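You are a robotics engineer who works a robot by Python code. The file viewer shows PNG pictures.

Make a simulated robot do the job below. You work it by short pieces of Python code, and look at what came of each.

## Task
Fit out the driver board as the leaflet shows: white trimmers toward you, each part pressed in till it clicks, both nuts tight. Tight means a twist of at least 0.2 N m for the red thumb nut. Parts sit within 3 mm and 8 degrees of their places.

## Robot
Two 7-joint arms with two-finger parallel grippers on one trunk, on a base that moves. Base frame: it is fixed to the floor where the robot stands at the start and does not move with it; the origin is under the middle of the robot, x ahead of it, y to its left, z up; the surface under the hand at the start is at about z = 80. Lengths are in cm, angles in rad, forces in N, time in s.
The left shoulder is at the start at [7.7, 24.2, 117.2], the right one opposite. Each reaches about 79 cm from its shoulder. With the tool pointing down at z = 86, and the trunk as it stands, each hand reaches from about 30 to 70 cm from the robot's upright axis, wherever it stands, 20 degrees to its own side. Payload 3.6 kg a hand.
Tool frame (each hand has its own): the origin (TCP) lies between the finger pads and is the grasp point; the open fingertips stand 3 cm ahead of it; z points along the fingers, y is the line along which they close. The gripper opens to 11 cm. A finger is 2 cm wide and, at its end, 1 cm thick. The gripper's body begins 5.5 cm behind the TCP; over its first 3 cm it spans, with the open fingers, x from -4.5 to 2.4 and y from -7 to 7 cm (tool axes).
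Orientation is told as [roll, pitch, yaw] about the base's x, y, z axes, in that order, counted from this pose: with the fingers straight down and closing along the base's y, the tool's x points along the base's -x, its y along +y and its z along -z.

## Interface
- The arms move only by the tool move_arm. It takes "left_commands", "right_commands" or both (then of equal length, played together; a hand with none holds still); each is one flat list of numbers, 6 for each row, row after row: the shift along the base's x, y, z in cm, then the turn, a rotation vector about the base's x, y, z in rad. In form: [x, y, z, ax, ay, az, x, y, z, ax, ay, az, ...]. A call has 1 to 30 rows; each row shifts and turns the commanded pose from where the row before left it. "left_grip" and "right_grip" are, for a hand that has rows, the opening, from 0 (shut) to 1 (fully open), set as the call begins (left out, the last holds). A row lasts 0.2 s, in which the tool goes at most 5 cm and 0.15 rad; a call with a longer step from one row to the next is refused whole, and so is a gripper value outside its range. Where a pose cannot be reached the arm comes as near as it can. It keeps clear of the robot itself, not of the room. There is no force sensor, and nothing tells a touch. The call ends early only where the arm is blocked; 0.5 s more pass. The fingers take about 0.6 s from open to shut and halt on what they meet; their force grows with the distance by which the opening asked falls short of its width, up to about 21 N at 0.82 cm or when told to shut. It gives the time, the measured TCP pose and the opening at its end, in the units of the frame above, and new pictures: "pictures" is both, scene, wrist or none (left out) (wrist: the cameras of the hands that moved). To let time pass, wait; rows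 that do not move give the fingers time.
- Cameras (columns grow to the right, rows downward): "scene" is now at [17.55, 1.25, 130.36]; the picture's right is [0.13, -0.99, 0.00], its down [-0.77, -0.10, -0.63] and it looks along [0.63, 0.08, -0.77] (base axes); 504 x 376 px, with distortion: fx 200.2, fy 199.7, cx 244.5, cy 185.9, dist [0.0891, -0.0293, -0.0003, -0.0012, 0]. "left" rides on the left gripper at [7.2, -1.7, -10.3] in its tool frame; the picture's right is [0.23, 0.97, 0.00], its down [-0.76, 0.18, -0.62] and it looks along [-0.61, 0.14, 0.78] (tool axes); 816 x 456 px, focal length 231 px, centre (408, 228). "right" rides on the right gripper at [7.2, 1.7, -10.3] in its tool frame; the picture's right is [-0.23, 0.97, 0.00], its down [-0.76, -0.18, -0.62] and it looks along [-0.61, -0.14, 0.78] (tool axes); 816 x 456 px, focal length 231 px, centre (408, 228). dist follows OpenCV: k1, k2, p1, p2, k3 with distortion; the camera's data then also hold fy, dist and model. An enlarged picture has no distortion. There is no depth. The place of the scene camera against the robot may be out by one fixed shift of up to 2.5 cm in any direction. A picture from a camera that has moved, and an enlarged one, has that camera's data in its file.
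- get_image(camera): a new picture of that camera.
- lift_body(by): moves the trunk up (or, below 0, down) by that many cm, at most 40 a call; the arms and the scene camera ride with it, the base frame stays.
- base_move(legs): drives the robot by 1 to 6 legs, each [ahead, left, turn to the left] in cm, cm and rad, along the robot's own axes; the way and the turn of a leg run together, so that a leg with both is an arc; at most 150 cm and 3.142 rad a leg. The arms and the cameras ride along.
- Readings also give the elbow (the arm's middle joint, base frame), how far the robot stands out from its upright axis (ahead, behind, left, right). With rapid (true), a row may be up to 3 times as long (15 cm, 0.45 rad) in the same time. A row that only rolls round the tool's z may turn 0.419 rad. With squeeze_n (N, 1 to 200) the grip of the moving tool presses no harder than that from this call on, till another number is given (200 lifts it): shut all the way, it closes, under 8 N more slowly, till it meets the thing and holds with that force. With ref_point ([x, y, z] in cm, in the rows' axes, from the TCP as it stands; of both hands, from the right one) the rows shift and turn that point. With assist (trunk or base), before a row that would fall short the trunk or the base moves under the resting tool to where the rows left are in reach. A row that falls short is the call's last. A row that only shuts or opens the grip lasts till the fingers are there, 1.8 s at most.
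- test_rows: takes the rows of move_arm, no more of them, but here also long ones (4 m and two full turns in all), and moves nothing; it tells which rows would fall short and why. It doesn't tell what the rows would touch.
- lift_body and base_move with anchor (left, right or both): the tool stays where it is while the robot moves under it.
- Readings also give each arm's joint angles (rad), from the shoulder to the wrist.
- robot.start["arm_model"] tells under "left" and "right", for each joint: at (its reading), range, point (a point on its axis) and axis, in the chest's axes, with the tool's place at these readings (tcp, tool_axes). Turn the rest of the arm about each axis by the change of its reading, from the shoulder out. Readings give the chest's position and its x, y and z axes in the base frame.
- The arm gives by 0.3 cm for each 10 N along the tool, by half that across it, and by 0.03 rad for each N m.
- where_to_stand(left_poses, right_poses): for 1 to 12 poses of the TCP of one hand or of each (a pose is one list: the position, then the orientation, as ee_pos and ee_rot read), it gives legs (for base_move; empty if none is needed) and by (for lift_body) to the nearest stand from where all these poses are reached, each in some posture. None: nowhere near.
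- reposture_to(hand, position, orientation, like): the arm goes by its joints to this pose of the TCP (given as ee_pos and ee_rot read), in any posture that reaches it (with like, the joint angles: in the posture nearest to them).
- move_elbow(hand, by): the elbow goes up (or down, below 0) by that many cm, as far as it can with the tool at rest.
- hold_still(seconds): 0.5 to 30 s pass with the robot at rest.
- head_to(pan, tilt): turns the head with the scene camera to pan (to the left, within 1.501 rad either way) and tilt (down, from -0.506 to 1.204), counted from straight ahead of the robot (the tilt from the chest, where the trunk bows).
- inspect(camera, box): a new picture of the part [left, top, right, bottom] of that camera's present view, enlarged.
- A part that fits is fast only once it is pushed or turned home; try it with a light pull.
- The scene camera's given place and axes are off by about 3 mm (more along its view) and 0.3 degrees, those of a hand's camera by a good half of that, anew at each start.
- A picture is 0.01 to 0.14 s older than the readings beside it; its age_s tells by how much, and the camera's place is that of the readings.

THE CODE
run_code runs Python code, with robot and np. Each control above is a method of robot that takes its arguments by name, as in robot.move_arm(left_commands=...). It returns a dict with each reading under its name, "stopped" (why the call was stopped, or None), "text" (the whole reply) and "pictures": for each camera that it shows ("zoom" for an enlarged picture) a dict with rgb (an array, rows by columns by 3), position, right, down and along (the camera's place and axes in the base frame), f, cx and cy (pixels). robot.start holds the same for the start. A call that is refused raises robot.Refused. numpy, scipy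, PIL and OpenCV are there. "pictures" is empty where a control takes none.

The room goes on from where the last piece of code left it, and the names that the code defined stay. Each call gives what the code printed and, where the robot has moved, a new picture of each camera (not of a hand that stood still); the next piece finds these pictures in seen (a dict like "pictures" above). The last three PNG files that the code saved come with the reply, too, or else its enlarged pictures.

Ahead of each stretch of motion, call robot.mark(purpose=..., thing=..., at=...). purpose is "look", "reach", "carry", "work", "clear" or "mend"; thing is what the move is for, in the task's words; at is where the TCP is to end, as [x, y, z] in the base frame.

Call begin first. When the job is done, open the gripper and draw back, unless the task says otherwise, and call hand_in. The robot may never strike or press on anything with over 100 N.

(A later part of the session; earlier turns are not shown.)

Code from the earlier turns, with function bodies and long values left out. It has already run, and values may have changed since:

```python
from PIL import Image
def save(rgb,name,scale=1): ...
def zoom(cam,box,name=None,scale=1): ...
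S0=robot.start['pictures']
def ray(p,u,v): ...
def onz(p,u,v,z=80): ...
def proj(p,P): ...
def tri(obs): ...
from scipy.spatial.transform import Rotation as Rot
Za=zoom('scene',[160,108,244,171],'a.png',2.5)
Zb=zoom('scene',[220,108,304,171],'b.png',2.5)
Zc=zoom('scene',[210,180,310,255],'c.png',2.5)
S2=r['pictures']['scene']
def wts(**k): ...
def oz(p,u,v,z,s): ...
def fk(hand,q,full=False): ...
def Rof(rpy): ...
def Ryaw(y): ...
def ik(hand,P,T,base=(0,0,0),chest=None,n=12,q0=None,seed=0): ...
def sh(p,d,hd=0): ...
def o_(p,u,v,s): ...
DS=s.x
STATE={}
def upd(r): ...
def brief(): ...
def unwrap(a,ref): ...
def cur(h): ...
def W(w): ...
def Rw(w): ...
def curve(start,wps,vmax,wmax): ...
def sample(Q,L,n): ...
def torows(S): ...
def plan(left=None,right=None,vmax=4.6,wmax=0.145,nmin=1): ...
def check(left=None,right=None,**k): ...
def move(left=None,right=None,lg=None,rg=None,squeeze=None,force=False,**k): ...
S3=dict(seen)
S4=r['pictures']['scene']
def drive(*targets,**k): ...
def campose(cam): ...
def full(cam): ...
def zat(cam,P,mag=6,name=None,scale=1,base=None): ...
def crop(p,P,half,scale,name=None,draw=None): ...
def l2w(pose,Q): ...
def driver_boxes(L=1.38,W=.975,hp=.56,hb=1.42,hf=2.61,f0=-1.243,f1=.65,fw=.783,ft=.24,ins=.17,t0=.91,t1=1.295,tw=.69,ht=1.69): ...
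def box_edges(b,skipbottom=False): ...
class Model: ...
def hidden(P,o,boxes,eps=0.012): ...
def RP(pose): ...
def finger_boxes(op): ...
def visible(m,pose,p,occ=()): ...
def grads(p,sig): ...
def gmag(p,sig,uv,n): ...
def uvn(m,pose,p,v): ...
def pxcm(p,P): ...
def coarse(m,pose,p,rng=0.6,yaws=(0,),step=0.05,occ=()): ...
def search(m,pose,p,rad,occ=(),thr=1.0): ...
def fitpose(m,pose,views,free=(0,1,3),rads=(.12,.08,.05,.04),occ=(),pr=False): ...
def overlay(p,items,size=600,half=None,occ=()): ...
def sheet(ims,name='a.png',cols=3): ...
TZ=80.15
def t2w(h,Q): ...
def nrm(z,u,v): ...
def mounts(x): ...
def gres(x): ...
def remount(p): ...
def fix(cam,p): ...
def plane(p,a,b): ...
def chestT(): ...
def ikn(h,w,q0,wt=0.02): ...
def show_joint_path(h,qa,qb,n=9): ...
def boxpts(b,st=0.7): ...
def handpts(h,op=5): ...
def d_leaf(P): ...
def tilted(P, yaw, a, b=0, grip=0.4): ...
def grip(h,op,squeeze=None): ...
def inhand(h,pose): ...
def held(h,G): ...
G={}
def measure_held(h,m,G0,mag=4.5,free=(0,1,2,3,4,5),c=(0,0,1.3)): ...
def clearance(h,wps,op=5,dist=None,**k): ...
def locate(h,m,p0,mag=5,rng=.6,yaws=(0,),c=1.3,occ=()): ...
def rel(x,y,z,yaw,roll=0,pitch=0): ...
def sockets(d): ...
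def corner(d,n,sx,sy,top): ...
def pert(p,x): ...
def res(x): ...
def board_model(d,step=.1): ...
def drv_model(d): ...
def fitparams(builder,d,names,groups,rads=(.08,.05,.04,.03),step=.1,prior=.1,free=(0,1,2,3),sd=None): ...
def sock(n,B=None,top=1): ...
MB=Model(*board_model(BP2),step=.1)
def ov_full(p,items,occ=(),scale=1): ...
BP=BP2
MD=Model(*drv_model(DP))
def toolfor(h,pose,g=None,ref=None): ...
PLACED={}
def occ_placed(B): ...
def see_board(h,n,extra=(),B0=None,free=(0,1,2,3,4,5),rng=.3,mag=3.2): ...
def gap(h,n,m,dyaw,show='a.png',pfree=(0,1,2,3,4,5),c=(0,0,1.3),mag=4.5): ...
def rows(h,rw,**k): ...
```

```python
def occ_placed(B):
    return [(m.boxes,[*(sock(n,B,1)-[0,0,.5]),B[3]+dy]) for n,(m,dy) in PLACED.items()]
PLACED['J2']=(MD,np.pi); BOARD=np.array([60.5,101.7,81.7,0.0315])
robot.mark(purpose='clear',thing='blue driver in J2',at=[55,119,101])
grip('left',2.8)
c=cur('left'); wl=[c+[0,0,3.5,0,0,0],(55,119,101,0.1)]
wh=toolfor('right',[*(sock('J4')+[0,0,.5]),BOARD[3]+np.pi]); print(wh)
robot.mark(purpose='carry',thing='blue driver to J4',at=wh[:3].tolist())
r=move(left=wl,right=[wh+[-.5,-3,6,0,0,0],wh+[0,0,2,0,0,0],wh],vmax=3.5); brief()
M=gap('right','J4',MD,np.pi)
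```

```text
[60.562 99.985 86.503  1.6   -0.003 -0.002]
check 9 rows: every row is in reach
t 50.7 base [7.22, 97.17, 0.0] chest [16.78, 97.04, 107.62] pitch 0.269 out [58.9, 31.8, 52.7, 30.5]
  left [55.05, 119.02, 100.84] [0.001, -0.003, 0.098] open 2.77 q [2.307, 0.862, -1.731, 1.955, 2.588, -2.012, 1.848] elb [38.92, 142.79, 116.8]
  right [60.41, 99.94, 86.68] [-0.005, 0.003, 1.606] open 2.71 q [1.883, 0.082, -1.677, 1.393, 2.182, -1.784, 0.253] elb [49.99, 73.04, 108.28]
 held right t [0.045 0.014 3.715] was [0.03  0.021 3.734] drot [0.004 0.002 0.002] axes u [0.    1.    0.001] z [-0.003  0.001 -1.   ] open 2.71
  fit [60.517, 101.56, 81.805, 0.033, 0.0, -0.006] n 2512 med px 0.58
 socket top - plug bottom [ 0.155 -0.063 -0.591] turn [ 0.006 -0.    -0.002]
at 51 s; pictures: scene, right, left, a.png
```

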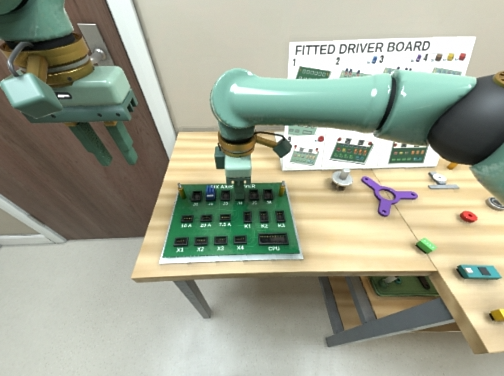

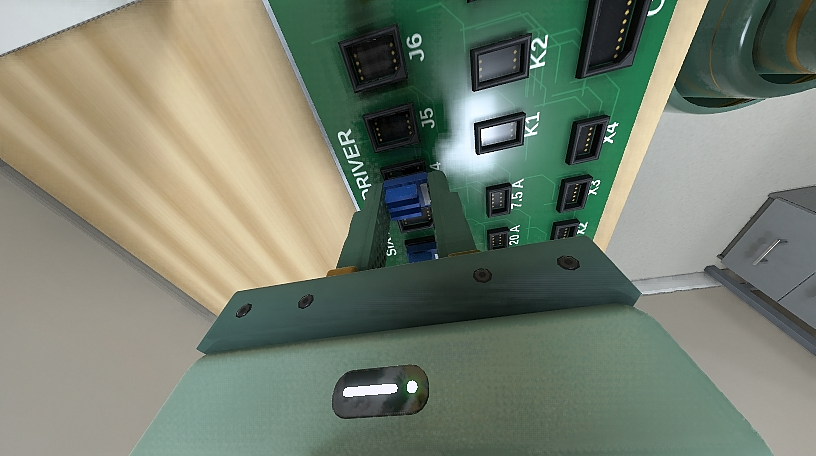

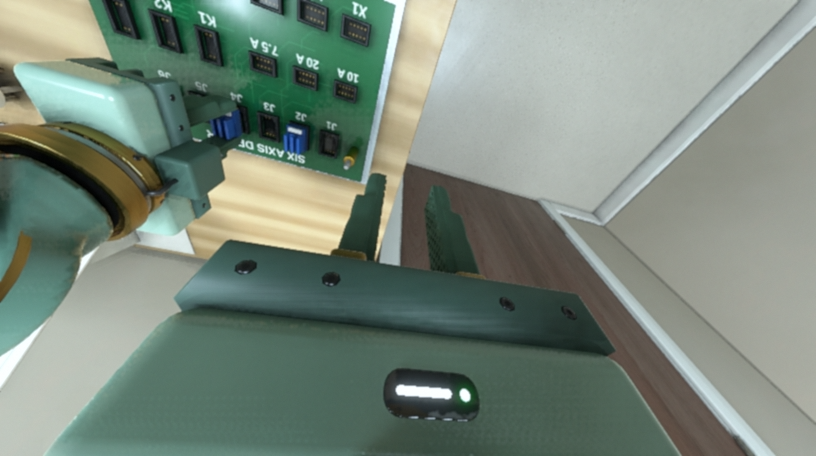

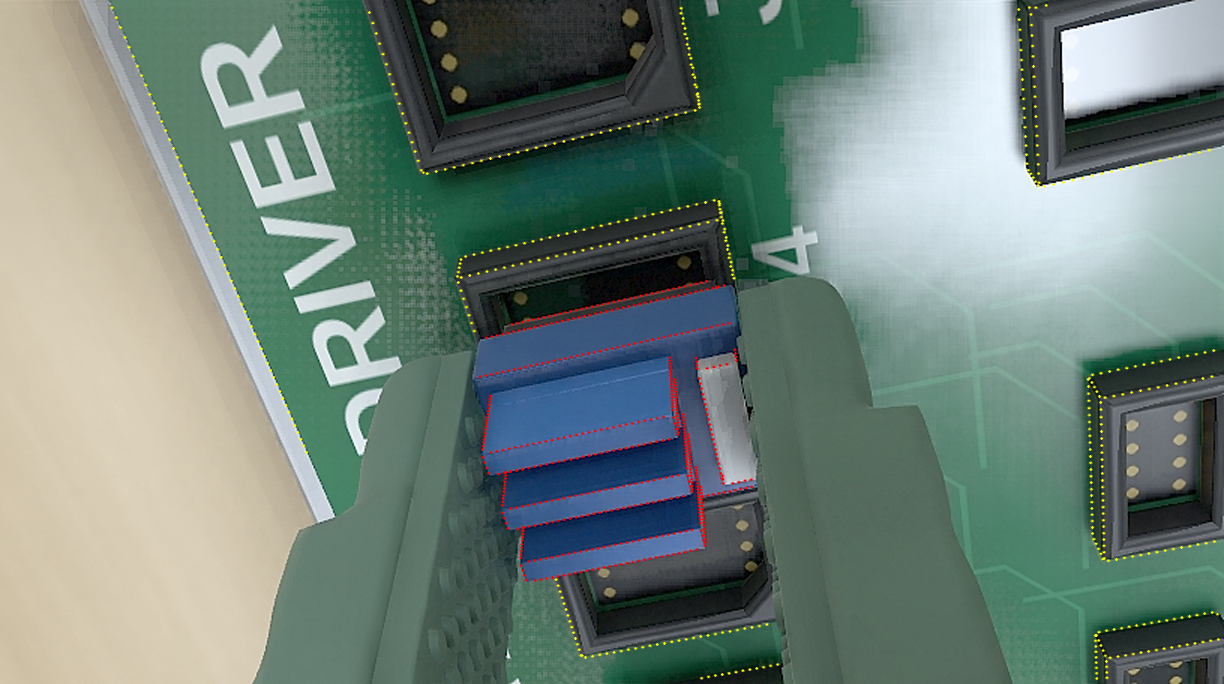

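```python
def toboard(p,B):
    R,t=RP(B); q={k:v for k,v in p.items() if k not in('tcp',)}
    q['position']=R.T@(p['position']-t)
    for k in('right','down','along'): q[k]=R.T@p[k]
    if 'tcp' in p: q['tcp']=(R.T@(p['tcp'][0]-t),R.T@p['tcp'][1])
    return q
def hand_occ(h):
    tR=Rof(STATE[h+'_ee_rot']); e=Rot.from_matrix(tR).as_euler('xyz')
    return (finger_boxes(STATE[h+'_opening'])+[(-4.6,9.5,-4.5,4.5,-25,-5.4)],[*STATE[h+'_ee_pos'],e[2],e[0],e[1]])
ex_=[hand_occ('right'),(MD.boxes,M['po'])]
Bl,VLs,_=see_board('left','J2',ex_,mag=5); Bs,VSs,_=see_board('scene','J2',ex_,rng=.6,mag=5)
vl=toboard(zat('left',sock('J2',Bl)+[0,0,1],6),Bl); vs=toboard(zat('scene',sock('J2',Bs)+[0,0,1],6),Bs); vr=toboard(zat('right',sock('J2',M['B']),5),M['B'])
x,y,_,_=sockets(BP)['J2']; p0=[x,y,.1,np.pi]
for v in(vl,vs): fitpose(MD,p0,[v],free=(2,),pr=True)
pj=fitpose(MD,p0,[vl,vs],free=(0,1,2,3),pr=True); print('socket',x,y,BP['h'])
R,t=RP(M['B']); hb=[*(R.T@(M['po'][:3]-t)),M['po'][3]-M['B'][3]]; print('held in board frame',hb,sockets(BP)['J4'])
v4=toboard(zat('left',M['po'][:3]+[0,0,1],6),Bl); p4=fitpose(MD,hb,[v4],free=(1,2),pr=True,occ=[(finger_boxes(2.71)[:4],[*(R.T@(np.array(STATE['right_ee_pos'])-t)),np.pi/2,0,np.pi])])
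sheet([overlay(vl,[(MD,pj)],450),overlay(vs,[(MD,pj)],450,60),overlay(v4,[(MD,p4)],450)])
```

```text
fit [60.423, 101.811, 81.853, 0.032, 0.005, 0.008] n 2597 med px 0.50
  fit [60.216, 101.725, 81.585, 0.028, 0.001, 0.005] n 2149 med px 0.27
  fit [0.0, 5.219, 0.098, 3.142, 0.0, 0.0] n 643 med px 0.47
  fit [0.0, 5.219, 0.138, 3.142, 0.0, 0.0] n 635 med px 0.25
  fit [-0.012, 5.229, 0.131, 3.144, 0.0, 0.0] n 1286 med px 0.29
socket 0 5.218830774328932 0.5692525057272223
held in board frame [np.float64(-0.1491997367951715), np.float64(-1.6716771711527951), np.float64(1.1606665906102527), np.float64(-3.139077687365979)] (0, -1.739610258109644, 1.5175338179241935, 1.1291440303456122)
  fit [-0.149, -1.649, 1.08, -3.139, 0.0, 0.0] n 365 med px 0.55
at 51 s; pictures: a.png
```

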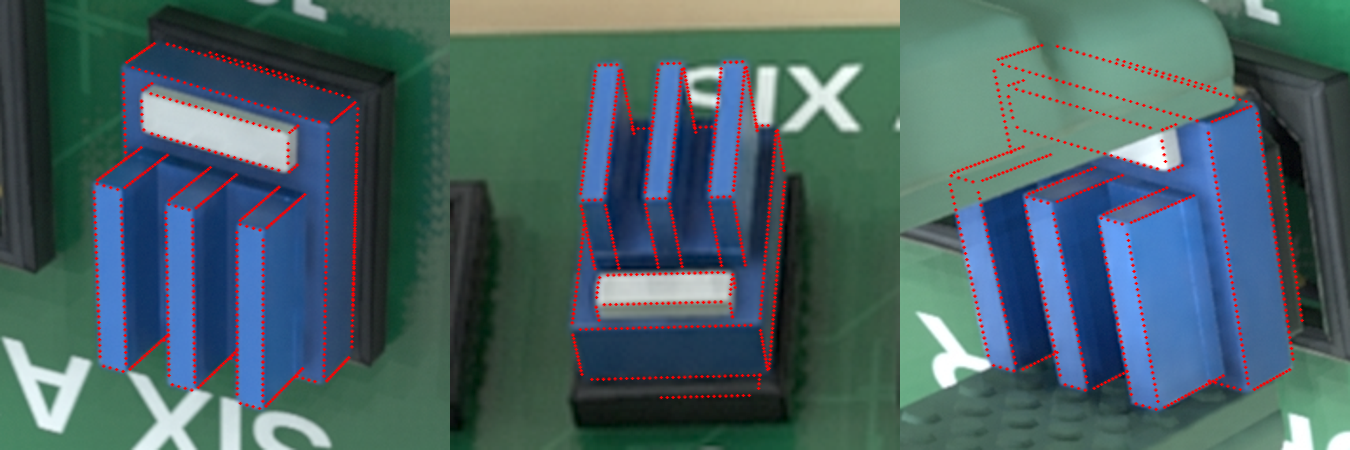

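```python
def press(h,e,depth=1.4,turn=None):
    t=[0,0,0] if turn is None else list(turn)
    g=-e[2]; first=min(max(g-.25,0),.5*g+.0)
    rw=[[e[0],e[1],-first]+t,[0,0,-(g-first)*.5],[0,0,-(g-first)*.5]]
    n=int(np.ceil(depth/.3)); rw+=[[0,0,-depth/n]]*n
    return rows(h,rw)
e=M['e']
robot.mark(purpose='work',thing='blue driver into J4',at=(cur('right')[:3]+e-[0,0,.5]).tolist())
r=press('right',e,1.4); brief()
M2=gap('right','J4',MD,np.pi)
```

```text
t 52.7 base [7.22, 97.17, 0.0] chest [16.6, 96.92, 107.56] pitch 0.267 out [59.1, 31.8, 52.6, 30.6]
  left [54.96, 118.99, 100.9] [0.003, -0.005, 0.099] open 2.77 q [2.307, 0.859, -1.733, 1.951, 2.588, -2.012, 1.85] elb [38.92, 142.79, 116.8]
  right [60.6, 99.94, 85.48] [-0.005, 0.0, 1.601] open 2.71 q [1.855, 0.08, -1.679, 1.375, 2.15, -1.766, 0.239] elb [49.95, 73.1, 107.34]
 held right t [0.039 0.018 3.672] was [0.03  0.021 3.734] drot [ 0.    -0.004 -0.001] axes u [ 0.003  1.    -0.003] z [ 0.003 -0.003 -1.   ] open 2.71
  fit [60.503, 101.65, 81.723, 0.034, -0.002, -0.003] n 2171 med px 0.56
 socket top - plug bottom [-0.041  0.011  0.489] turn [-0.005 -0.001  0.   ]
at 53 s; pictures: scene, right, a.png
```

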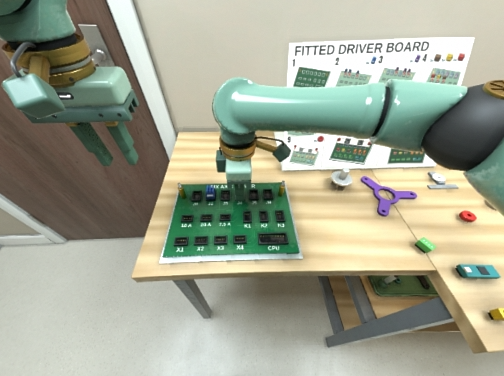

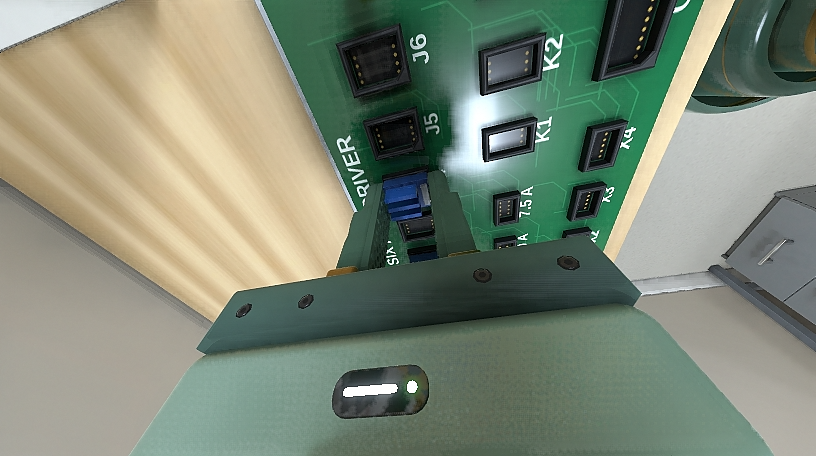

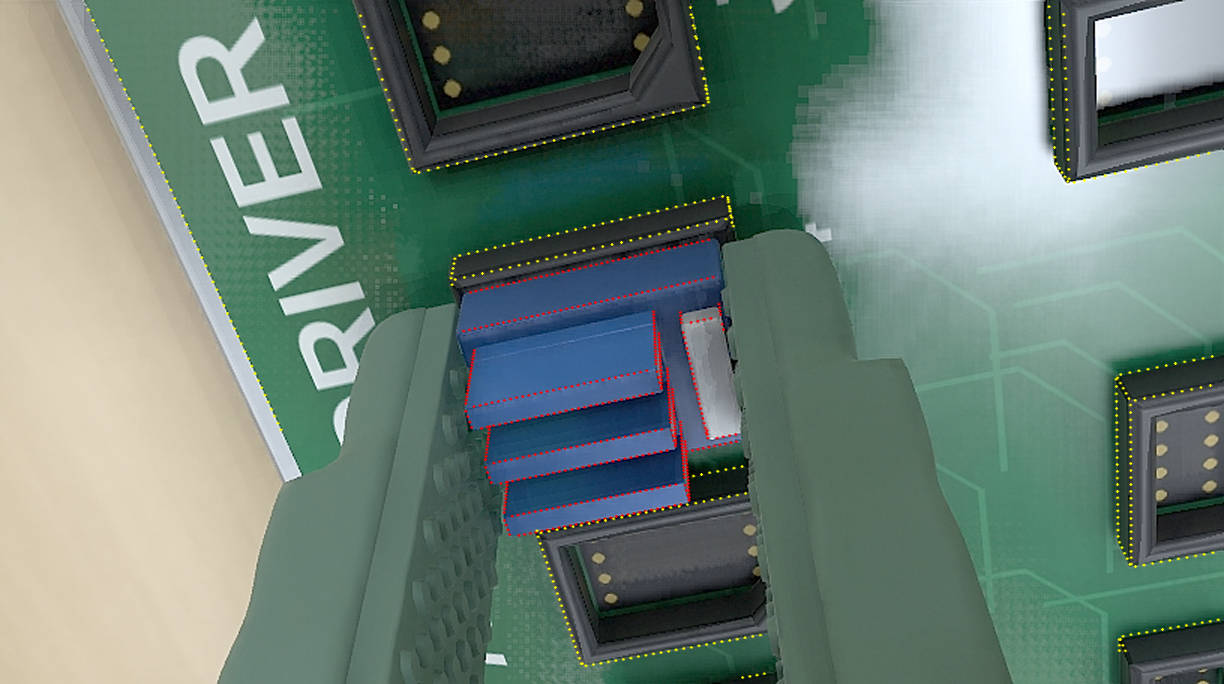

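```python
r=rows('right',[[0,0,-.2],[0,0,-.2]]); brief()
M3=gap('right','J4',MD,np.pi,show=None)
sheet([np.hstack([M2['V'][0]['rgb'][100:380,250:550],M3['V'][0]['rgb'][100:380,250:550]])])
```

```text
t 53.4 base [7.22, 97.17, 0.0] chest [16.55, 96.91, 107.57] pitch 0.266 out [59.1, 31.8, 52.6, 30.6]
  left [54.91, 118.99, 100.92] [0.003, -0.005, 0.099] open 2.77 q [2.307, 0.859, -1.733, 1.951, 2.588, -2.012, 1.85] elb [38.92, 142.79, 116.8]
  right [60.68, 99.87, 85.33] [-0.009, -0.003, 1.603] open 2.75 q [1.852, 0.08, -1.679, 1.377, 2.142, -1.763, 0.237] elb [49.76, 73.3, 107.28]
 held right t [0.063 0.029 3.538] was [0.03  0.021 3.734] drot [-0.008 -0.005  0.   ] axes u [ 0.002  1.    -0.011] z [ 0.003 -0.011 -1.   ] open 2.75
  fit [60.588, 101.566, 81.712, 0.035, 0.001, -0.002] n 2152 med px 0.53
 socket top - plug bottom [-0.038  0.009  0.489] turn [-0.005 -0.004  0.   ]
at 53 s; pictures: scene, a.png
```

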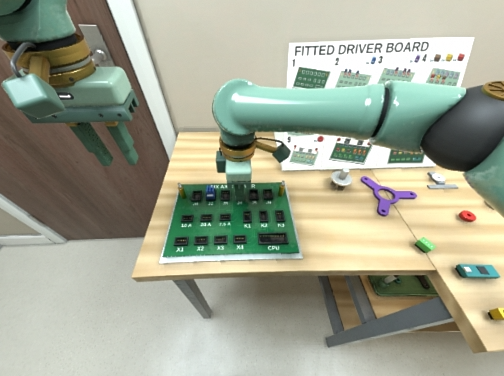

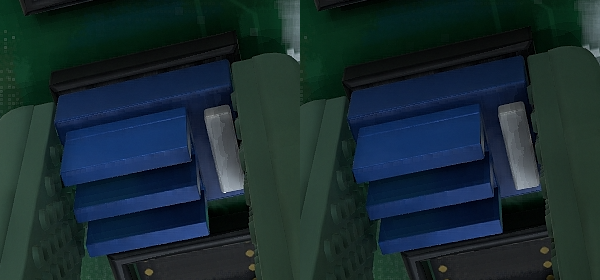

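```python
from scipy import ndimage as ndi
def dots(p):
    I=p['rgb'].astype(float); m=(I[...,0]>I[...,2]*1.45)&(I[...,0]>I[...,1]*1.03)&(I[...,0]>60)
    lab,n=ndi.label(m); out=[]
    for i,sl in enumerate(ndi.find_objects(lab)):
        a=(lab[sl]==i+1).sum()
        if 12<a<400:
            yy,xx=np.nonzero(lab[sl]==i+1); out.append((xx.mean()+sl[1].start,yy.mean()+sl[0].start))
    return out
ex_=[hand_occ('right'),(MD.boxes,M3['po'])]
Bl,VLs,_=see_board('left','F2',ex_,mag=5)
DL=[(q,u,v) for q in [toboard(zat('left',sock(n,Bl),6),Bl) for n in('F2','X2','X4')] for u,v in dots(q)]
DR=[(q,u,v) for q in [toboard(zat('right',sock(n,M3['B']),6),M3['B']) for n in('F3','X4','X3')] for u,v in dots(q)]
zs=[]
for a in DR:
    pa=onz(*a,0.05); d=[np.linalg.norm(onz(*b,0.05)-pa) for b in DL]; j=int(np.argmin(d))
    if d[j]<.19: X,e_=tri([a,DL[j]]); zs.append([*X,e_[0]])
print(np.array(zs)[::3]); print(np.median(np.array(zs)[:,2]))
z=zat('right',sock('J5',M3['B']),6); save((255*(z['rgb']/255.)**.5).astype(np.uint8),'a.png',1.5)
```

```text
fit [60.465, 101.892, 81.899, 0.032, 0.004, 0.007] n 2964 med px 0.51
[[-6.648  1.255 -0.056  0.006]
 [-6.057  1.601 -0.055  0.009]
 [-6.649  2.266 -0.017  0.008]]
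-0.05195245223318909
at 53 s; pictures: a.png
```

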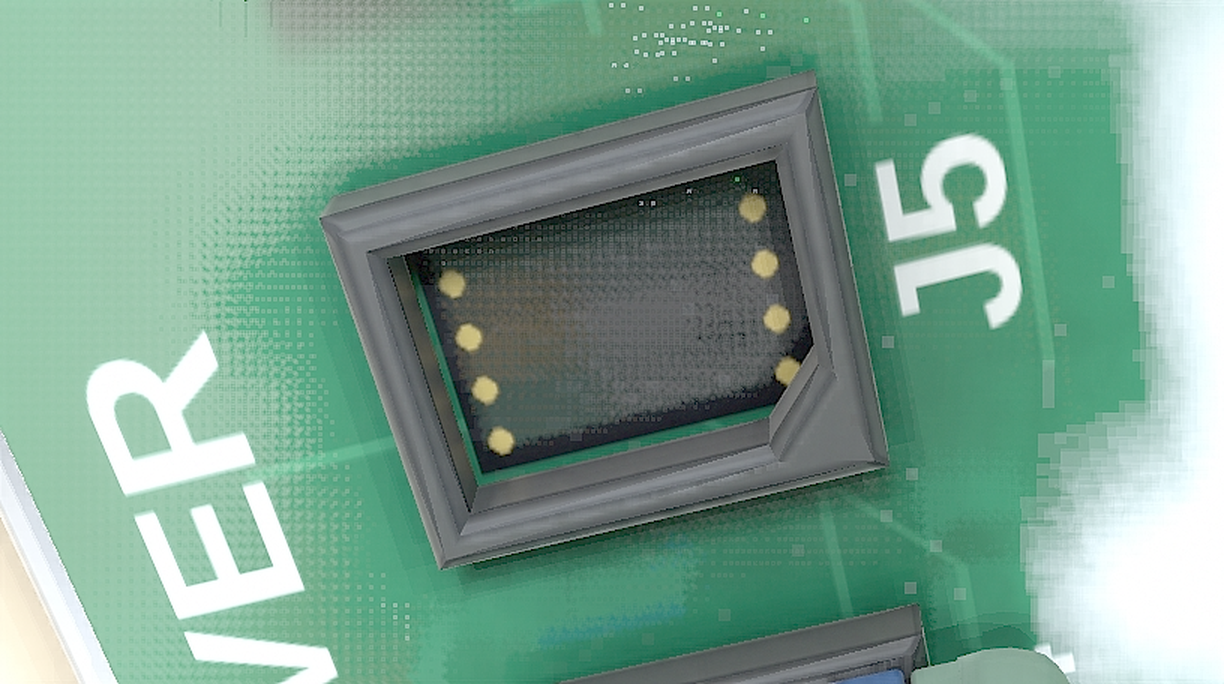

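```python
robot.mark(purpose='work',thing='light pull on blue driver in J4',at=(cur('right')[:3]).tolist())
r=rows('right',[[0,0,.55],[0,0,.58],[0,0,.32]]); brief()
M4=gap('right','J4',MD,np.pi,show=None)
sheet([np.hstack([M3['V'][0]['rgb'][100:380,250:550],M4['V'][0]['rgb'][100:380,250:550]])])
```

```text
t 54.2 base [7.22, 97.18, 0.0] chest [16.7, 97.13, 107.39] pitch 0.269 out [59.1, 31.8, 52.6, 30.5]
  left [55.14, 118.95, 100.85] [0.003, -0.003, 0.099] open 2.77 q [2.311, 0.859, -1.733, 1.951, 2.592, -2.014, 1.852] elb [38.92, 142.79, 116.8]
  right [60.7, 99.89, 85.34] [-0.002, -0.001, 1.602] open 2.74 q [1.859, 0.08, -1.681, 1.381, 2.154, -1.768, 0.244] elb [49.85, 73.45, 107.13]
 held right t [0.065 0.026 3.534] was [0.03  0.021 3.734] drot [-0.008 -0.002 -0.   ] axes u [ 0.003  1.    -0.011] z [ 0.    -0.011 -1.   ] open 2.74
  fit [60.587, 101.58, 81.728, 0.033, 0.002, -0.003] n 2195 med px 0.54
 socket top - plug bottom [-0.041  0.013  0.488] turn [ 0.001 -0.012 -0.001]
at 54 s; pictures: scene, a.png
```

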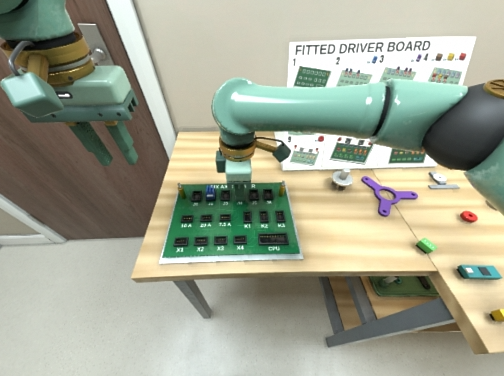

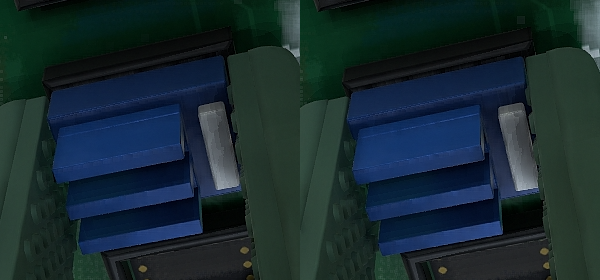

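```python
PLACED['J4']=(MD,np.pi)
L3=S3['left'];R3=S3['right'];S4c=sh(S4,DS)
for n,o in dict(pinA=[(L3,502.5,181),(R3,96,206),(S4c,168/2.5,451/2.5)],pinB=[(L3,404,116.5),(S4c,328/2.5,449/2.5)],pinC=[(L3,403,221),(S4c,299/2.5,370/2.5)],pinAbase=[(L3,486,157),(R3,146,182),(S4c,212/2.5,494/2.5)]).items(): print(n,tri(o))
for uv in [(365.5,145),(499.5,150),(432,77.5),(430,210)]: print(onz(L3,*uv,90.3))
print('O2',onz(sh(S2,DS),738/2.5,455/2.5,81.5),onz(S0['left'],349,187,82))
c=cur('right')
for yw in (3.74,-2.55,.59):
    print(yw); check(right=[c+[0,0,4,0,0,0],(52,65,97,(c[3]+yw)/2),(43.5,42,93,yw),(42.9,39.6,84,yw)])
```

```text
pinA (array([51.296, 38.476, 87.457]), [3.064, 2.17, 1.163])
pinB (array([47.572, 22.277, 93.425]), [0.018, 0.018])
pinC (array([56.408, 27.753, 93.484]), [0.035, 0.035])
pinAbase (array([51.128, 37.632, 81.611]), [3.242, 2.326, 1.532])
[52.513 20.833 90.3  ]
[45.564 32.329 90.3  ]
[44.378 22.949 90.3  ]
[55.256 30.849 90.3  ]
O2 [51.399 38.363 81.5  ] [52.042 37.755 82.   ]
3.74
check 20 rows: every row is in reach
-2.55
check 33 rows: right hand would fall short: row 23, 24, 25, 26, 27, 28, 29, 30 (row 23: joint 1, 7 at its end (1 is at the shoulder); short by 0.9 cm and 0.105 rad; another posture of the arm reaches the last pose; with assist the robot looks for a place from which the rows are in reach)
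0.59
check 18 rows: every row is in reach
at 54 s; pictures: scene
```

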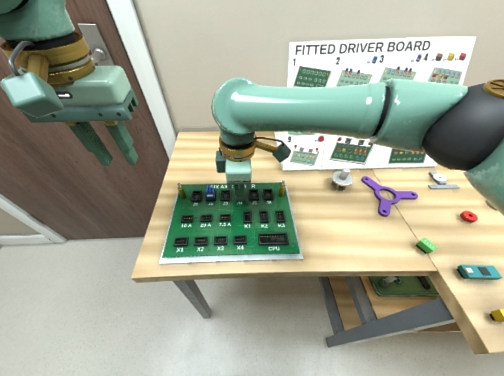

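```python
Cc,c0=chestT()
for w in [(42.9,39.6,88,3.74),(42.9,39.6,84,3.74)]:
    q,e_=ikn('right',w,[1.4,1.0,-1.5,1.8,1.8,-1.5,-2.9]); print(q,e_,fk('right',q,True)[2][3]@Cc.T+c0)
Fs=full('scene'); print(proj(Fs,[42.9,39.6,81]))
robot.mark(purpose='clear',thing='blue driver in J4',at=(cur('right')[:3]+[0,0,4]).tolist())
grip('right',4.4)
c=cur('right')
robot.mark(purpose='reach',thing='third blue driver',at=[42.9,39.6,88])
r=move(right=[c+[0,0,4.5,0,0,0],(54,80,97,2.2),(44,47,94,3.5),(42.9,39.6,88,3.74)]); brief()
PB1=np.array([42.86,39.57,TZ,np.radians(-56)])
V,p1,p2=locate('right',MD,PB1,yaws=np.arange(-.15,.16,.05))
sheet([overlay(V,[(MD,p2)],400)])
```

```text
[ 2.335  1.83  -1.944  1.829  2.202 -2.11  -3.002] 0.00022026873636317158 [ 14.289  42.073 103.382]
[ 2.725  1.925 -2.314  1.821  2.086 -2.165 -3.002] 0.00023331061879296804 [14.455 42.922 98.805]
[[562.556 270.336]]
check 19 rows: every row is in reach
t 59.4 base [7.22, 97.17, 0.0] chest [16.63, 97.01, 107.57] pitch 0.267 out [53.3, 31.8, 52.6, 63.4]
  left [55.14, 118.95, 100.83] [0.003, -0.003, 0.099] open 2.77 q [2.3, 0.859, -1.728, 1.951, 2.587, -2.016, 1.854] elb [38.97, 142.99, 116.48]
  right [42.83, 39.51, 87.93] [-0.003, -0.008, -2.543] open 4.42 q [2.32, 1.827, -1.943, 1.827, 2.199, -2.103, -3.004] elb [14.18, 42.03, 103.82]
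  fit [42.698, 39.65, 80.15, -0.975, 0.0, 0.0] n 665 med px 0.26
  fit [42.706, 39.653, 80.169, -0.975, 0.0, 0.0] n 665 med px 0.26
at 59 s; pictures: scene, right, a.png
```

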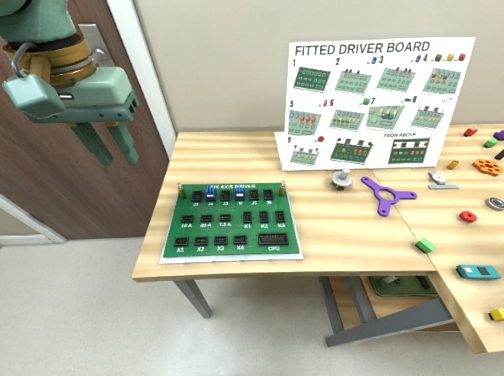

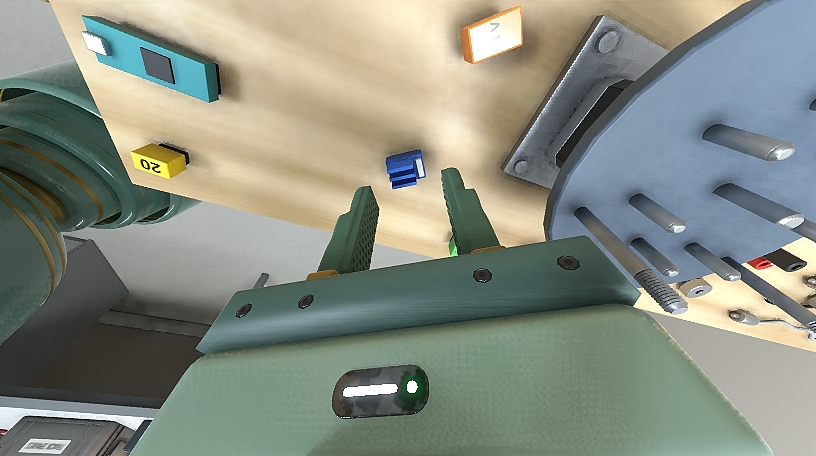

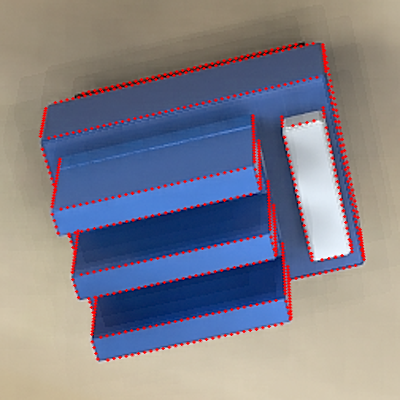

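```python
Fr=full('right'); print('pinA',tri([(L3,502.5,181),(Fr,677,304)]))
def descend_grip(h,m,pp,yaw,tip,name,lean=0,c=1.3,mag=4.5,off=(0,0)):
    wg=tilted([pp[0]+off[0],pp[1]+off[1],pp[2]+tip+0.4],unwrap(yaw,cur(h)[3]),lean)
    robot.mark(purpose='reach',thing=name,at=wg[:3].tolist())
    move(**{h:[wg]},vmax=1.8)
    V=zat(h,np.array(pp[:3])+[0,0,c],mag); p1=fitpose(m,coarse(m,pp,V,.35),[V]); p2=fitpose(m,p1,[V],free=(0,1,2,3),pr=True)
    g=inhand(h,p2); want=Rw(wg).T@(np.array(pp[:3])-wg[:3]); print(' in tool',g[1],'wanted',want)
    if np.abs(g[1]-want).max()>.3: sheet([overlay(V,[(m,p2)],500)]); raise RuntimeError('part not where wanted')
    grip(h,0); print(' opening',STATE[h+'_opening'])
    # the jaws centre the part and square it up
    Rg=g[0]; ax=[k for k in range(2) if abs(Rg[1,k])>.7][0]; a=Rg[:,ax]*np.sign(Rg[1,ax]); rv=np.cross(a,[0,1,0])
    G[h]=(Rot.from_rotvec(rv).as_matrix()@Rg,np.array([g[1][0],0,g[1][2]]))
    g,V,po=measure_held(h,m,G[h],mag,c=(0,0,c)); G[h]=g
    return V,po
pp=(p1+p2)/2
V,po=descend_grip('right',MD,pp,pp[3]-np.pi/2-.05,.84,'third blue driver')
wh=toolfor('right',[*(sock('J1')+[0,0,.55]),BOARD[3]+np.pi],ref=1.6); print(wh)
c=cur('right')
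check(right=[c+[0,0,4.5,0,0,0],(45,50,95,3.3),(56,90,96,1.9),wh+[-.5,-2,6,0,0,0],wh+[0,0,2,0,0,0],wh])
sheet([overlay(V,[(MD,po)],400)]); brief()
```

```text
pinA (array([47.088, 32.576, 94.271]), [0.03, 0.03])
check 4 rows: every row is in reach
  fit [42.69, 39.685, 80.184, -0.977, 0.0, 0.0] n 653 med px 0.25
 in tool [-0.053 -0.083  3.827] wanted [0.   0.   3.84]
 opening 2.71
 held right t [-0.017  0.014  3.836] was [-0.053  0.     3.827] drot [-0.003 -0.003 -0.002] axes u [ 0.002  1.    -0.003] z [ 0.01  -0.003 -1.   ] open 2.71
[ 60.228 110.413  86.655   1.6    -0.003   0.01 ]
check 21 rows: right hand would fall short: row 20 (row 20: the arm would meet the other arm; short by 2.1 cm and 0.0 rad; the last pose is in reach with the trunk moved by -15.0 cm; with assist the robot looks for a place from which the rows are in reach)
t 61.8 base [7.22, 97.17, 0.0] chest [16.81, 97.02, 107.75] pitch 0.266 out [53.3, 31.8, 52.6, 63.4]
  left [55.13, 118.94, 100.83] [0.003, -0.003, 0.099] open 2.77 q [2.297, 0.859, -1.728, 1.951, 2.585, -2.014, 1.852] elb [38.97, 142.99, 116.48]
  right [42.77, 39.61, 84.03] [-0.007, 0.007, -2.595] open 2.71 q [2.515, 1.876, -2.194, 1.824, 2.073, -2.019, -3.016] elb [14.18, 42.13, 101.2]
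at 62 s; pictures: scene, right, a.png
```

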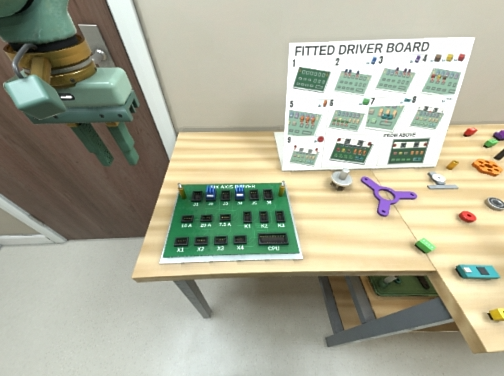

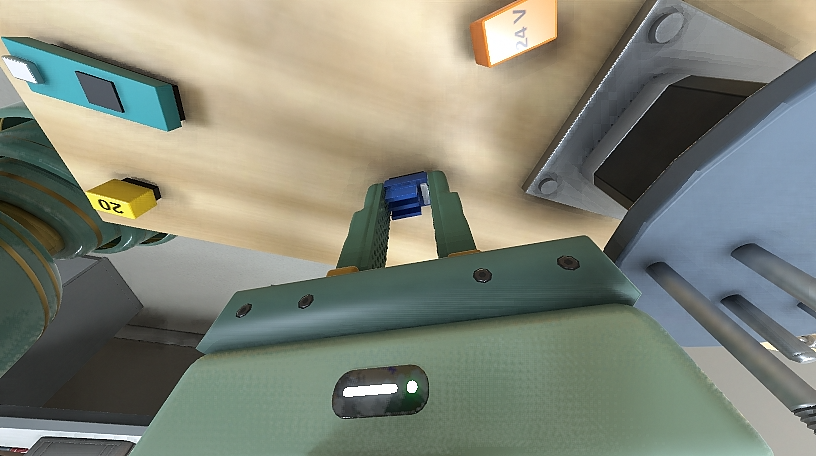

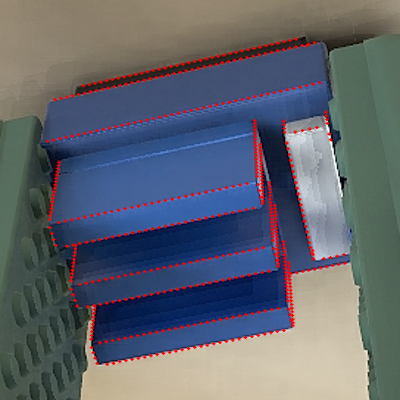

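```python
Fr=full('right')
EX={'yellow':[zat('right',onz(Fr,125,197,81),4,base=Fr)],'cpu':[zat('right',onz(Fr,95,85,81),3,base=Fr)],'O2':[zat('right',onz(Fr,512,35,81),4,base=Fr)]}
Fs=full('scene'); EX['yellow'].append(zat('scene',[37,57.4,81],6,base=Fs)); EX['cpu'].append(zat('scene',[43.9,56.1,81],6,base=Fs)); EX['G1']=[zat('scene',[49,62.7,81],6,base=Fs)]
robot.mark(purpose='carry',thing='blue driver to J1',at=wh[:3].tolist())
r=move(right=[c+[0,0,4.5,0,0,0],(47,50,95,3.3),(57,90,96,1.9),wh+[-.5,-2,6,0,0,0],wh+[0,0,2,0,0,0],wh],left=[(56,128,102,.5),(56.2,129,102,.6)]); brief()
M=gap('right','J1',MD,np.pi)
```

```text
check 21 rows: every row is in reach
t 66.5 base [7.22, 97.17, 0.0] chest [16.68, 96.98, 107.41] pitch 0.269 out [58.7, 31.8, 57.2, 30.9]
  left [56.19, 128.98, 102.13] [-0.001, 0.005, 0.603] open 2.77 q [2.416, 1.063, -1.847, 1.854, 2.637, -2.129, 2.115] elb [34.04, 147.01, 115.98]
  right [60.14, 110.63, 86.68] [0.0, 0.01, 1.596] open 2.71 q [1.957, -0.312, -1.824, 0.934, 2.349, -1.7, 0.129] elb [47.26, 85.4, 109.7]
 held right t [-0.001  0.02   3.849] was [-0.017  0.014  3.836] drot [-0.004  0.004  0.   ] axes u [ 0.002  1.    -0.007] z [ 0.006 -0.007 -1.   ] open 2.71
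  fit [60.513, 101.74, 81.751, 0.031, -0.002, -0.006] n 2039 med px 0.54
 socket top - plug bottom [ 0.116 -0.157 -0.524] turn [ 0.003 -0.012  0.004]
at 66 s; pictures: scene, right, left, a.png
```

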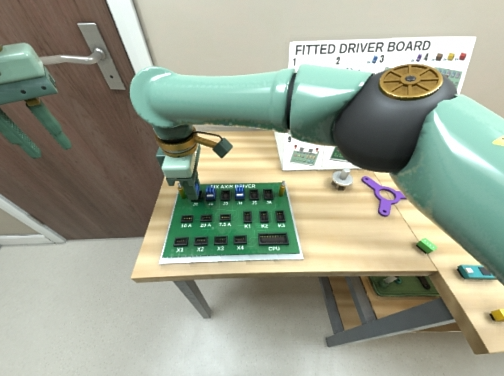

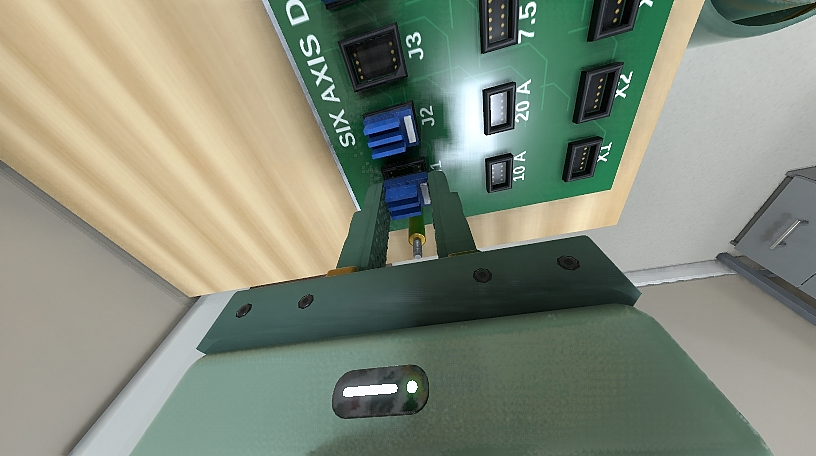

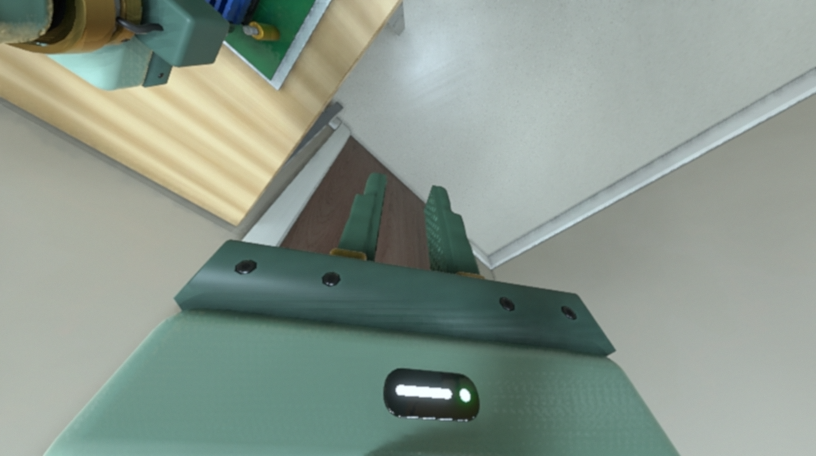

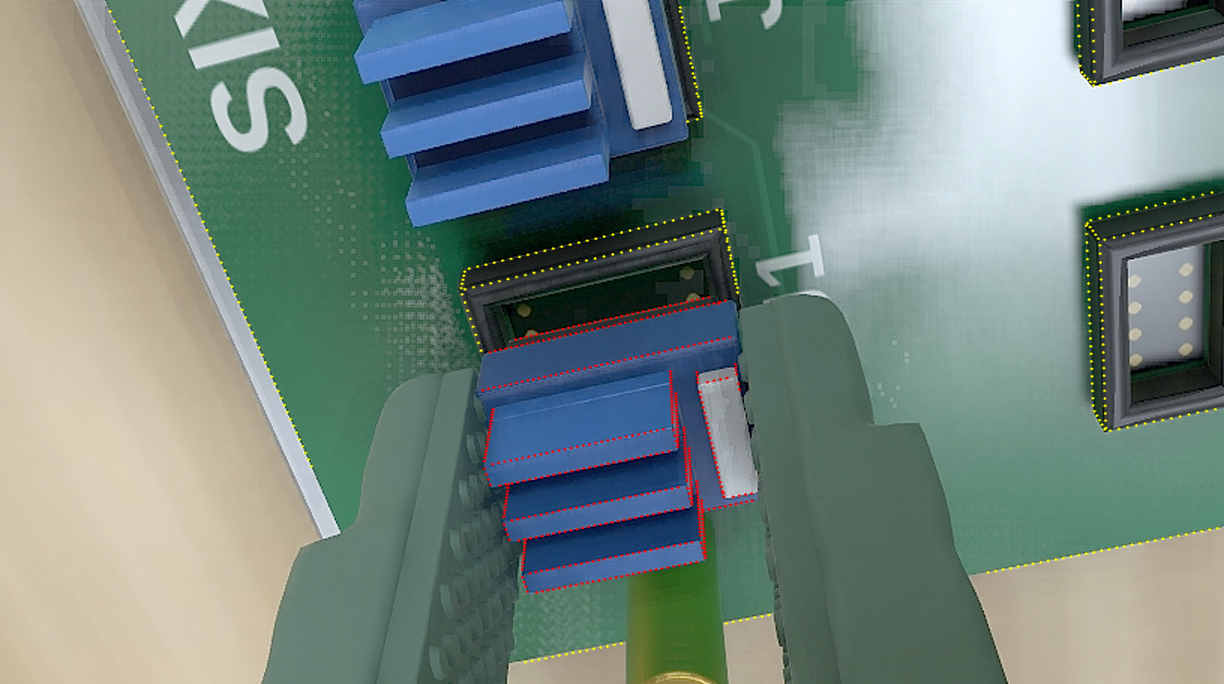

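```python
def seat(h,n,m,dyaw,M,name,depth=1.4,need=.38,**k):
    e=M['e']; tz=M['tilt'][2]
    robot.mark(purpose='work',thing=name+' into '+n,at=(cur(h)[:3]+e-[0,0,.5]).tolist())
    press(h,e,depth,[0,0,tz] if abs(tz)>.01 else None)
    M2=gap(h,n,m,dyaw,show=None,**k); d=M2['e'][2]; slip=M['g'][1][2]-M2['g'][1][2]
    print(' pressed: depth %.2f slip %.2f'%(d,slip))
    if d<need:
        sheet([ov_full(M2['V'][0],[(m,M2['po']),(MB,M2['B'])],occ_placed(M2['B']),1.3)]); return False,M2
    up=depth-d-max(slip,0)
    robot.mark(purpose='work',thing='light pull on '+name,at=cur(h)[:3].tolist())
    rows(h,[[0,0,up/2],[0,0,up/2],[0,0,.28]])
    M3=gap(h,n,m,dyaw,show=None,**k); print(' pulled: depth %.2f'%M3['e'][2])
    sheet([ov_full(M3['V'][0],[(m,M3['po'])],occ_placed(M3['B']),1)])
    ok=abs(M3['e'][2]-d)<.08
    if ok: PLACED[n]=(m,dyaw)
    return ok,M3
ok,M3=seat('right','J1',MD,np.pi,M,'blue driver'); print(ok)
```

```text
held right t [-0.007  0.019  3.851] was [-0.017  0.014  3.836] drot [-0.003  0.002 -0.001] axes u [ 0.003  1.    -0.006] z [ 0.007 -0.006 -1.   ] open 2.71
  fit [60.5, 101.659, 81.705, 0.033, -0.001, -0.003] n 1956 med px 0.55
 socket top - plug bottom [-0.042  0.031  0.473] turn [-0.005 -0.007  0.002]
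 pressed: depth 0.47 slip -0.00
 held right t [-0.006  0.02   3.855] was [-0.017  0.014  3.836] drot [-0.003  0.004 -0.   ] axes u [ 0.002  1.    -0.006] z [ 0.006 -0.006 -1.   ] open 2.71
  fit [60.494, 101.649, 81.716, 0.033, -0.003, -0.003] n 1831 med px 0.54
 socket top - plug bottom [-0.041  0.033  0.458] turn [ 0.001 -0.012  0.002]
 pulled: depth 0.46
True
at 69 s; pictures: scene, right, a.png
```

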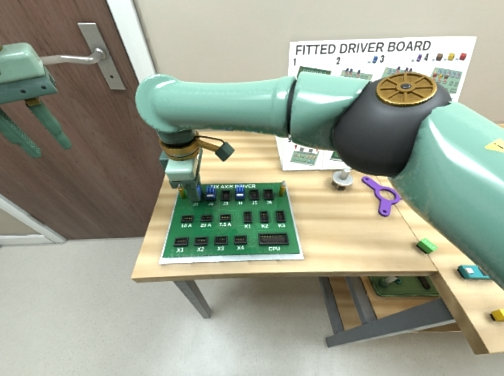

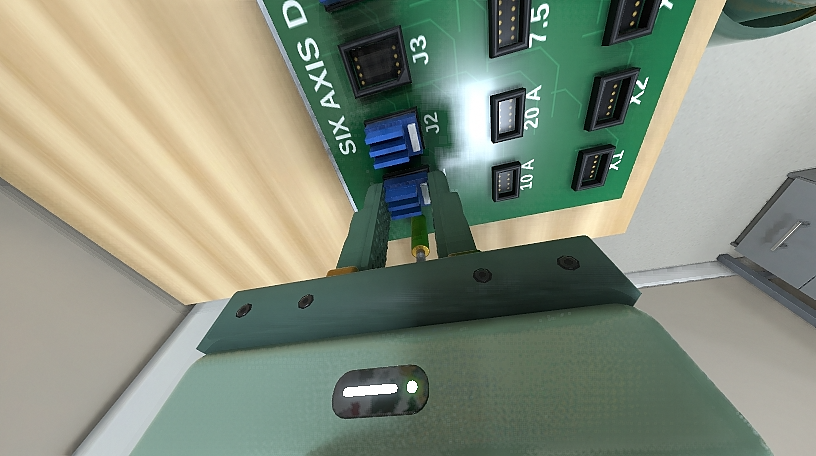

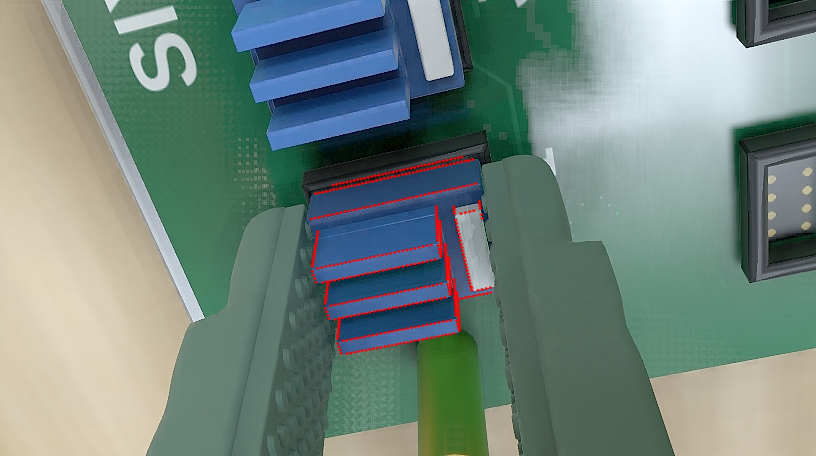

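```python
def old(p,cam,base=None):
    q=dict(p); q['cam']=cam; q['cx']-=.5; q['cy']-=.5
    if cam=='scene': q['position']=np.array(p['position'])+DS
    return q
Zas=old(Za,'scene'); Zbs=old(Zb,'scene'); Zcs=old(Zc,'scene')
g0=onz(Zas,1020/2.5,330/2.5,81.5); PP3=fitpose(MD,coarse(MD,[g0[0],g0[1],TZ,0],Zas,1.2,np.arange(-.4,.41,.1)),[Zas],pr=True)
g0=onz(Zcs,172/2.5,535/2.5,81.5); PP1=fitpose(MD,coarse(MD,[g0[0],g0[1],TZ,1.4],Zcs,.8,np.arange(-.4,.41,.1)),[Zcs],pr=True)
q=old(S3['right'],'right'); g0=onz(q,722,167,81.5); print(g0,onz(S0['right'],160,215,81.5),onz(S4c,481,247,81.5)); PP2=fitpose(MD,coarse(MD,[g0[0],g0[1],TZ,0],q,1.0,np.arange(-.6,.61,.1),step=.1),[q],pr=True,rads=(.2,.15))
sheet([overlay(Zas,[(MD,PP3)],400),overlay(Zcs,[(MD,PP1)],400),overlay(q,[(MD,PP2)],400)])
robot.mark(purpose='clear',thing='blue driver in J1',at=(cur('right')[:3]+[0,0,5]).tolist())
grip('right',4.4); c=cur('right')
robot.mark(purpose='reach',thing='purple drivers',at=rel(42,-42,101,-1.1)[:3].tolist())
r=move(right=[c+[0,0,5,0,0,0],(57,92,99,.9),rel(42,-42,101,-1.1)],left=[rel(57,26,102,1.25)],lg=4.6); brief()
```

```text
fit [85.028, 18.724, 80.15, 0.019, 0.0, 0.0] n 585 med px 0.25
  fit [43.335, 12.428, 80.15, 1.399, 0.0, 0.0] n 638 med px 0.25
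[ 41.162 -44.491  81.5  ] [ 40.987 -43.93   81.5  ] [ 40.646 -44.141  81.5  ]
  fit [41.352, -44.312, 80.15, -0.018, 0.0, 0.0] n 632 med px 0.48
check 21 rows: every row is in reach
t 74.4 base [7.22, 97.18, 0.0] chest [16.56, 97.04, 107.71] pitch 0.266 out [62.9, 31.8, 50.6, 61.3]
  left [63.89, 123.25, 101.78] [0.004, -0.002, 1.25] open 4.59 q [2.381, 0.733, -1.957, 1.522, 2.597, -1.943, 2.595] elb [40.65, 139.97, 119.15]
  right [48.9, 55.21, 100.94] [-0.002, -0.001, -1.103] open 4.43 q [2.641, 1.419, -2.021, 1.997, 2.677, -2.327, 2.541] elb [24.16, 42.32, 111.39]
at 74 s; pictures: scene, right, left, a.png
```

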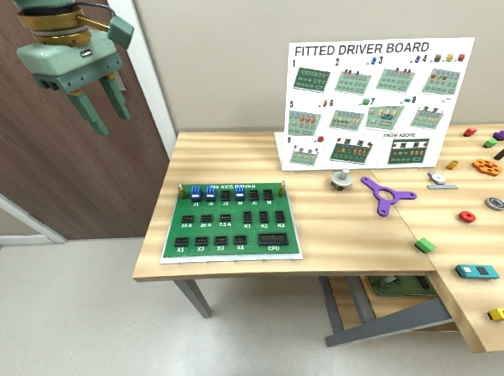

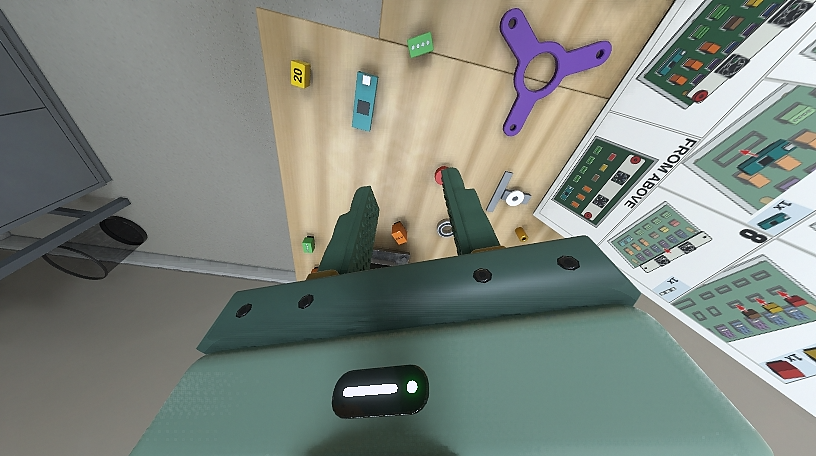

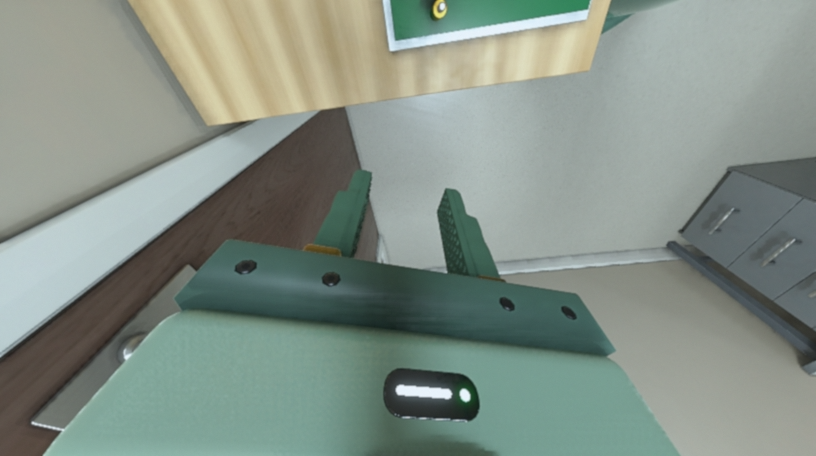

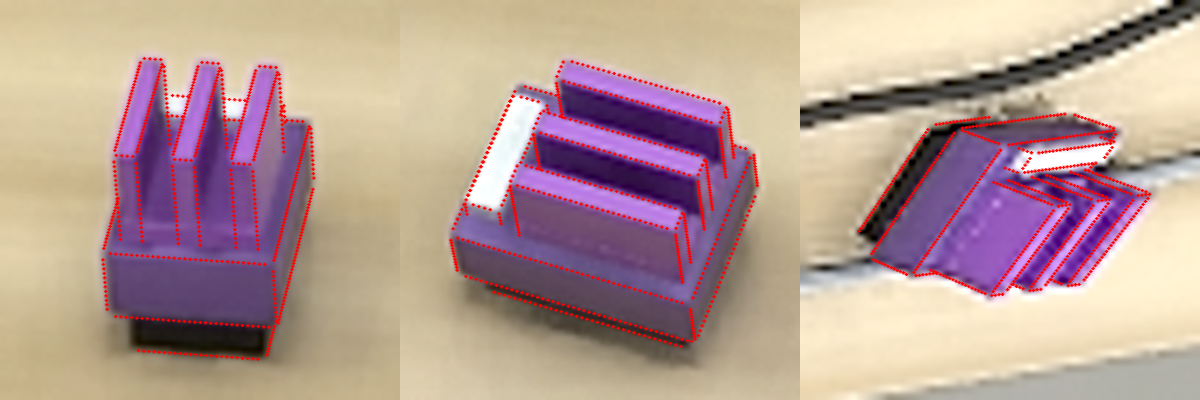

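```python
Fr=full('right')
EX['yellow'].append(zat('right',[37,57.4,81],6,base=Fr)); EX['cpu'].append(zat('right',[43.9,56.1,81],5,base=Fr)); EX['G1'].append(zat('right',[49,62.7,81],6,base=Fr)); EX['O2'].append(zat('right',[51.6,38.2,81],6,base=Fr))
Image.new('RGB',(8,8)).save('a.png')
robot.mark(purpose='reach',thing='purple drivers',at=[76,18,102])
r=drive((8,32,0),(14,11,-.3)); brief()
```

```text
t 80.3 base [13.28, 10.97, -0.313] chest [22.38, 8.25, 107.68] pitch 0.266 out [62.9, 30.7, 50.6, 61.3]
  left [75.68, 18.51, 101.92] [0.002, -0.002, 0.933] open 4.59 q [2.381, 0.735, -1.957, 1.524, 2.597, -1.944, 2.595] elb [58.46, 41.88, 119.23]
  right [40.45, -41.51, 100.86] [-0.001, -0.005, -1.412] open 4.43 q [2.641, 1.417, -2.021, 1.995, 2.679, -2.328, 2.541] elb [13.4, -46.1, 111.69]
at 80 s; pictures: scene, right, left, a.png
```

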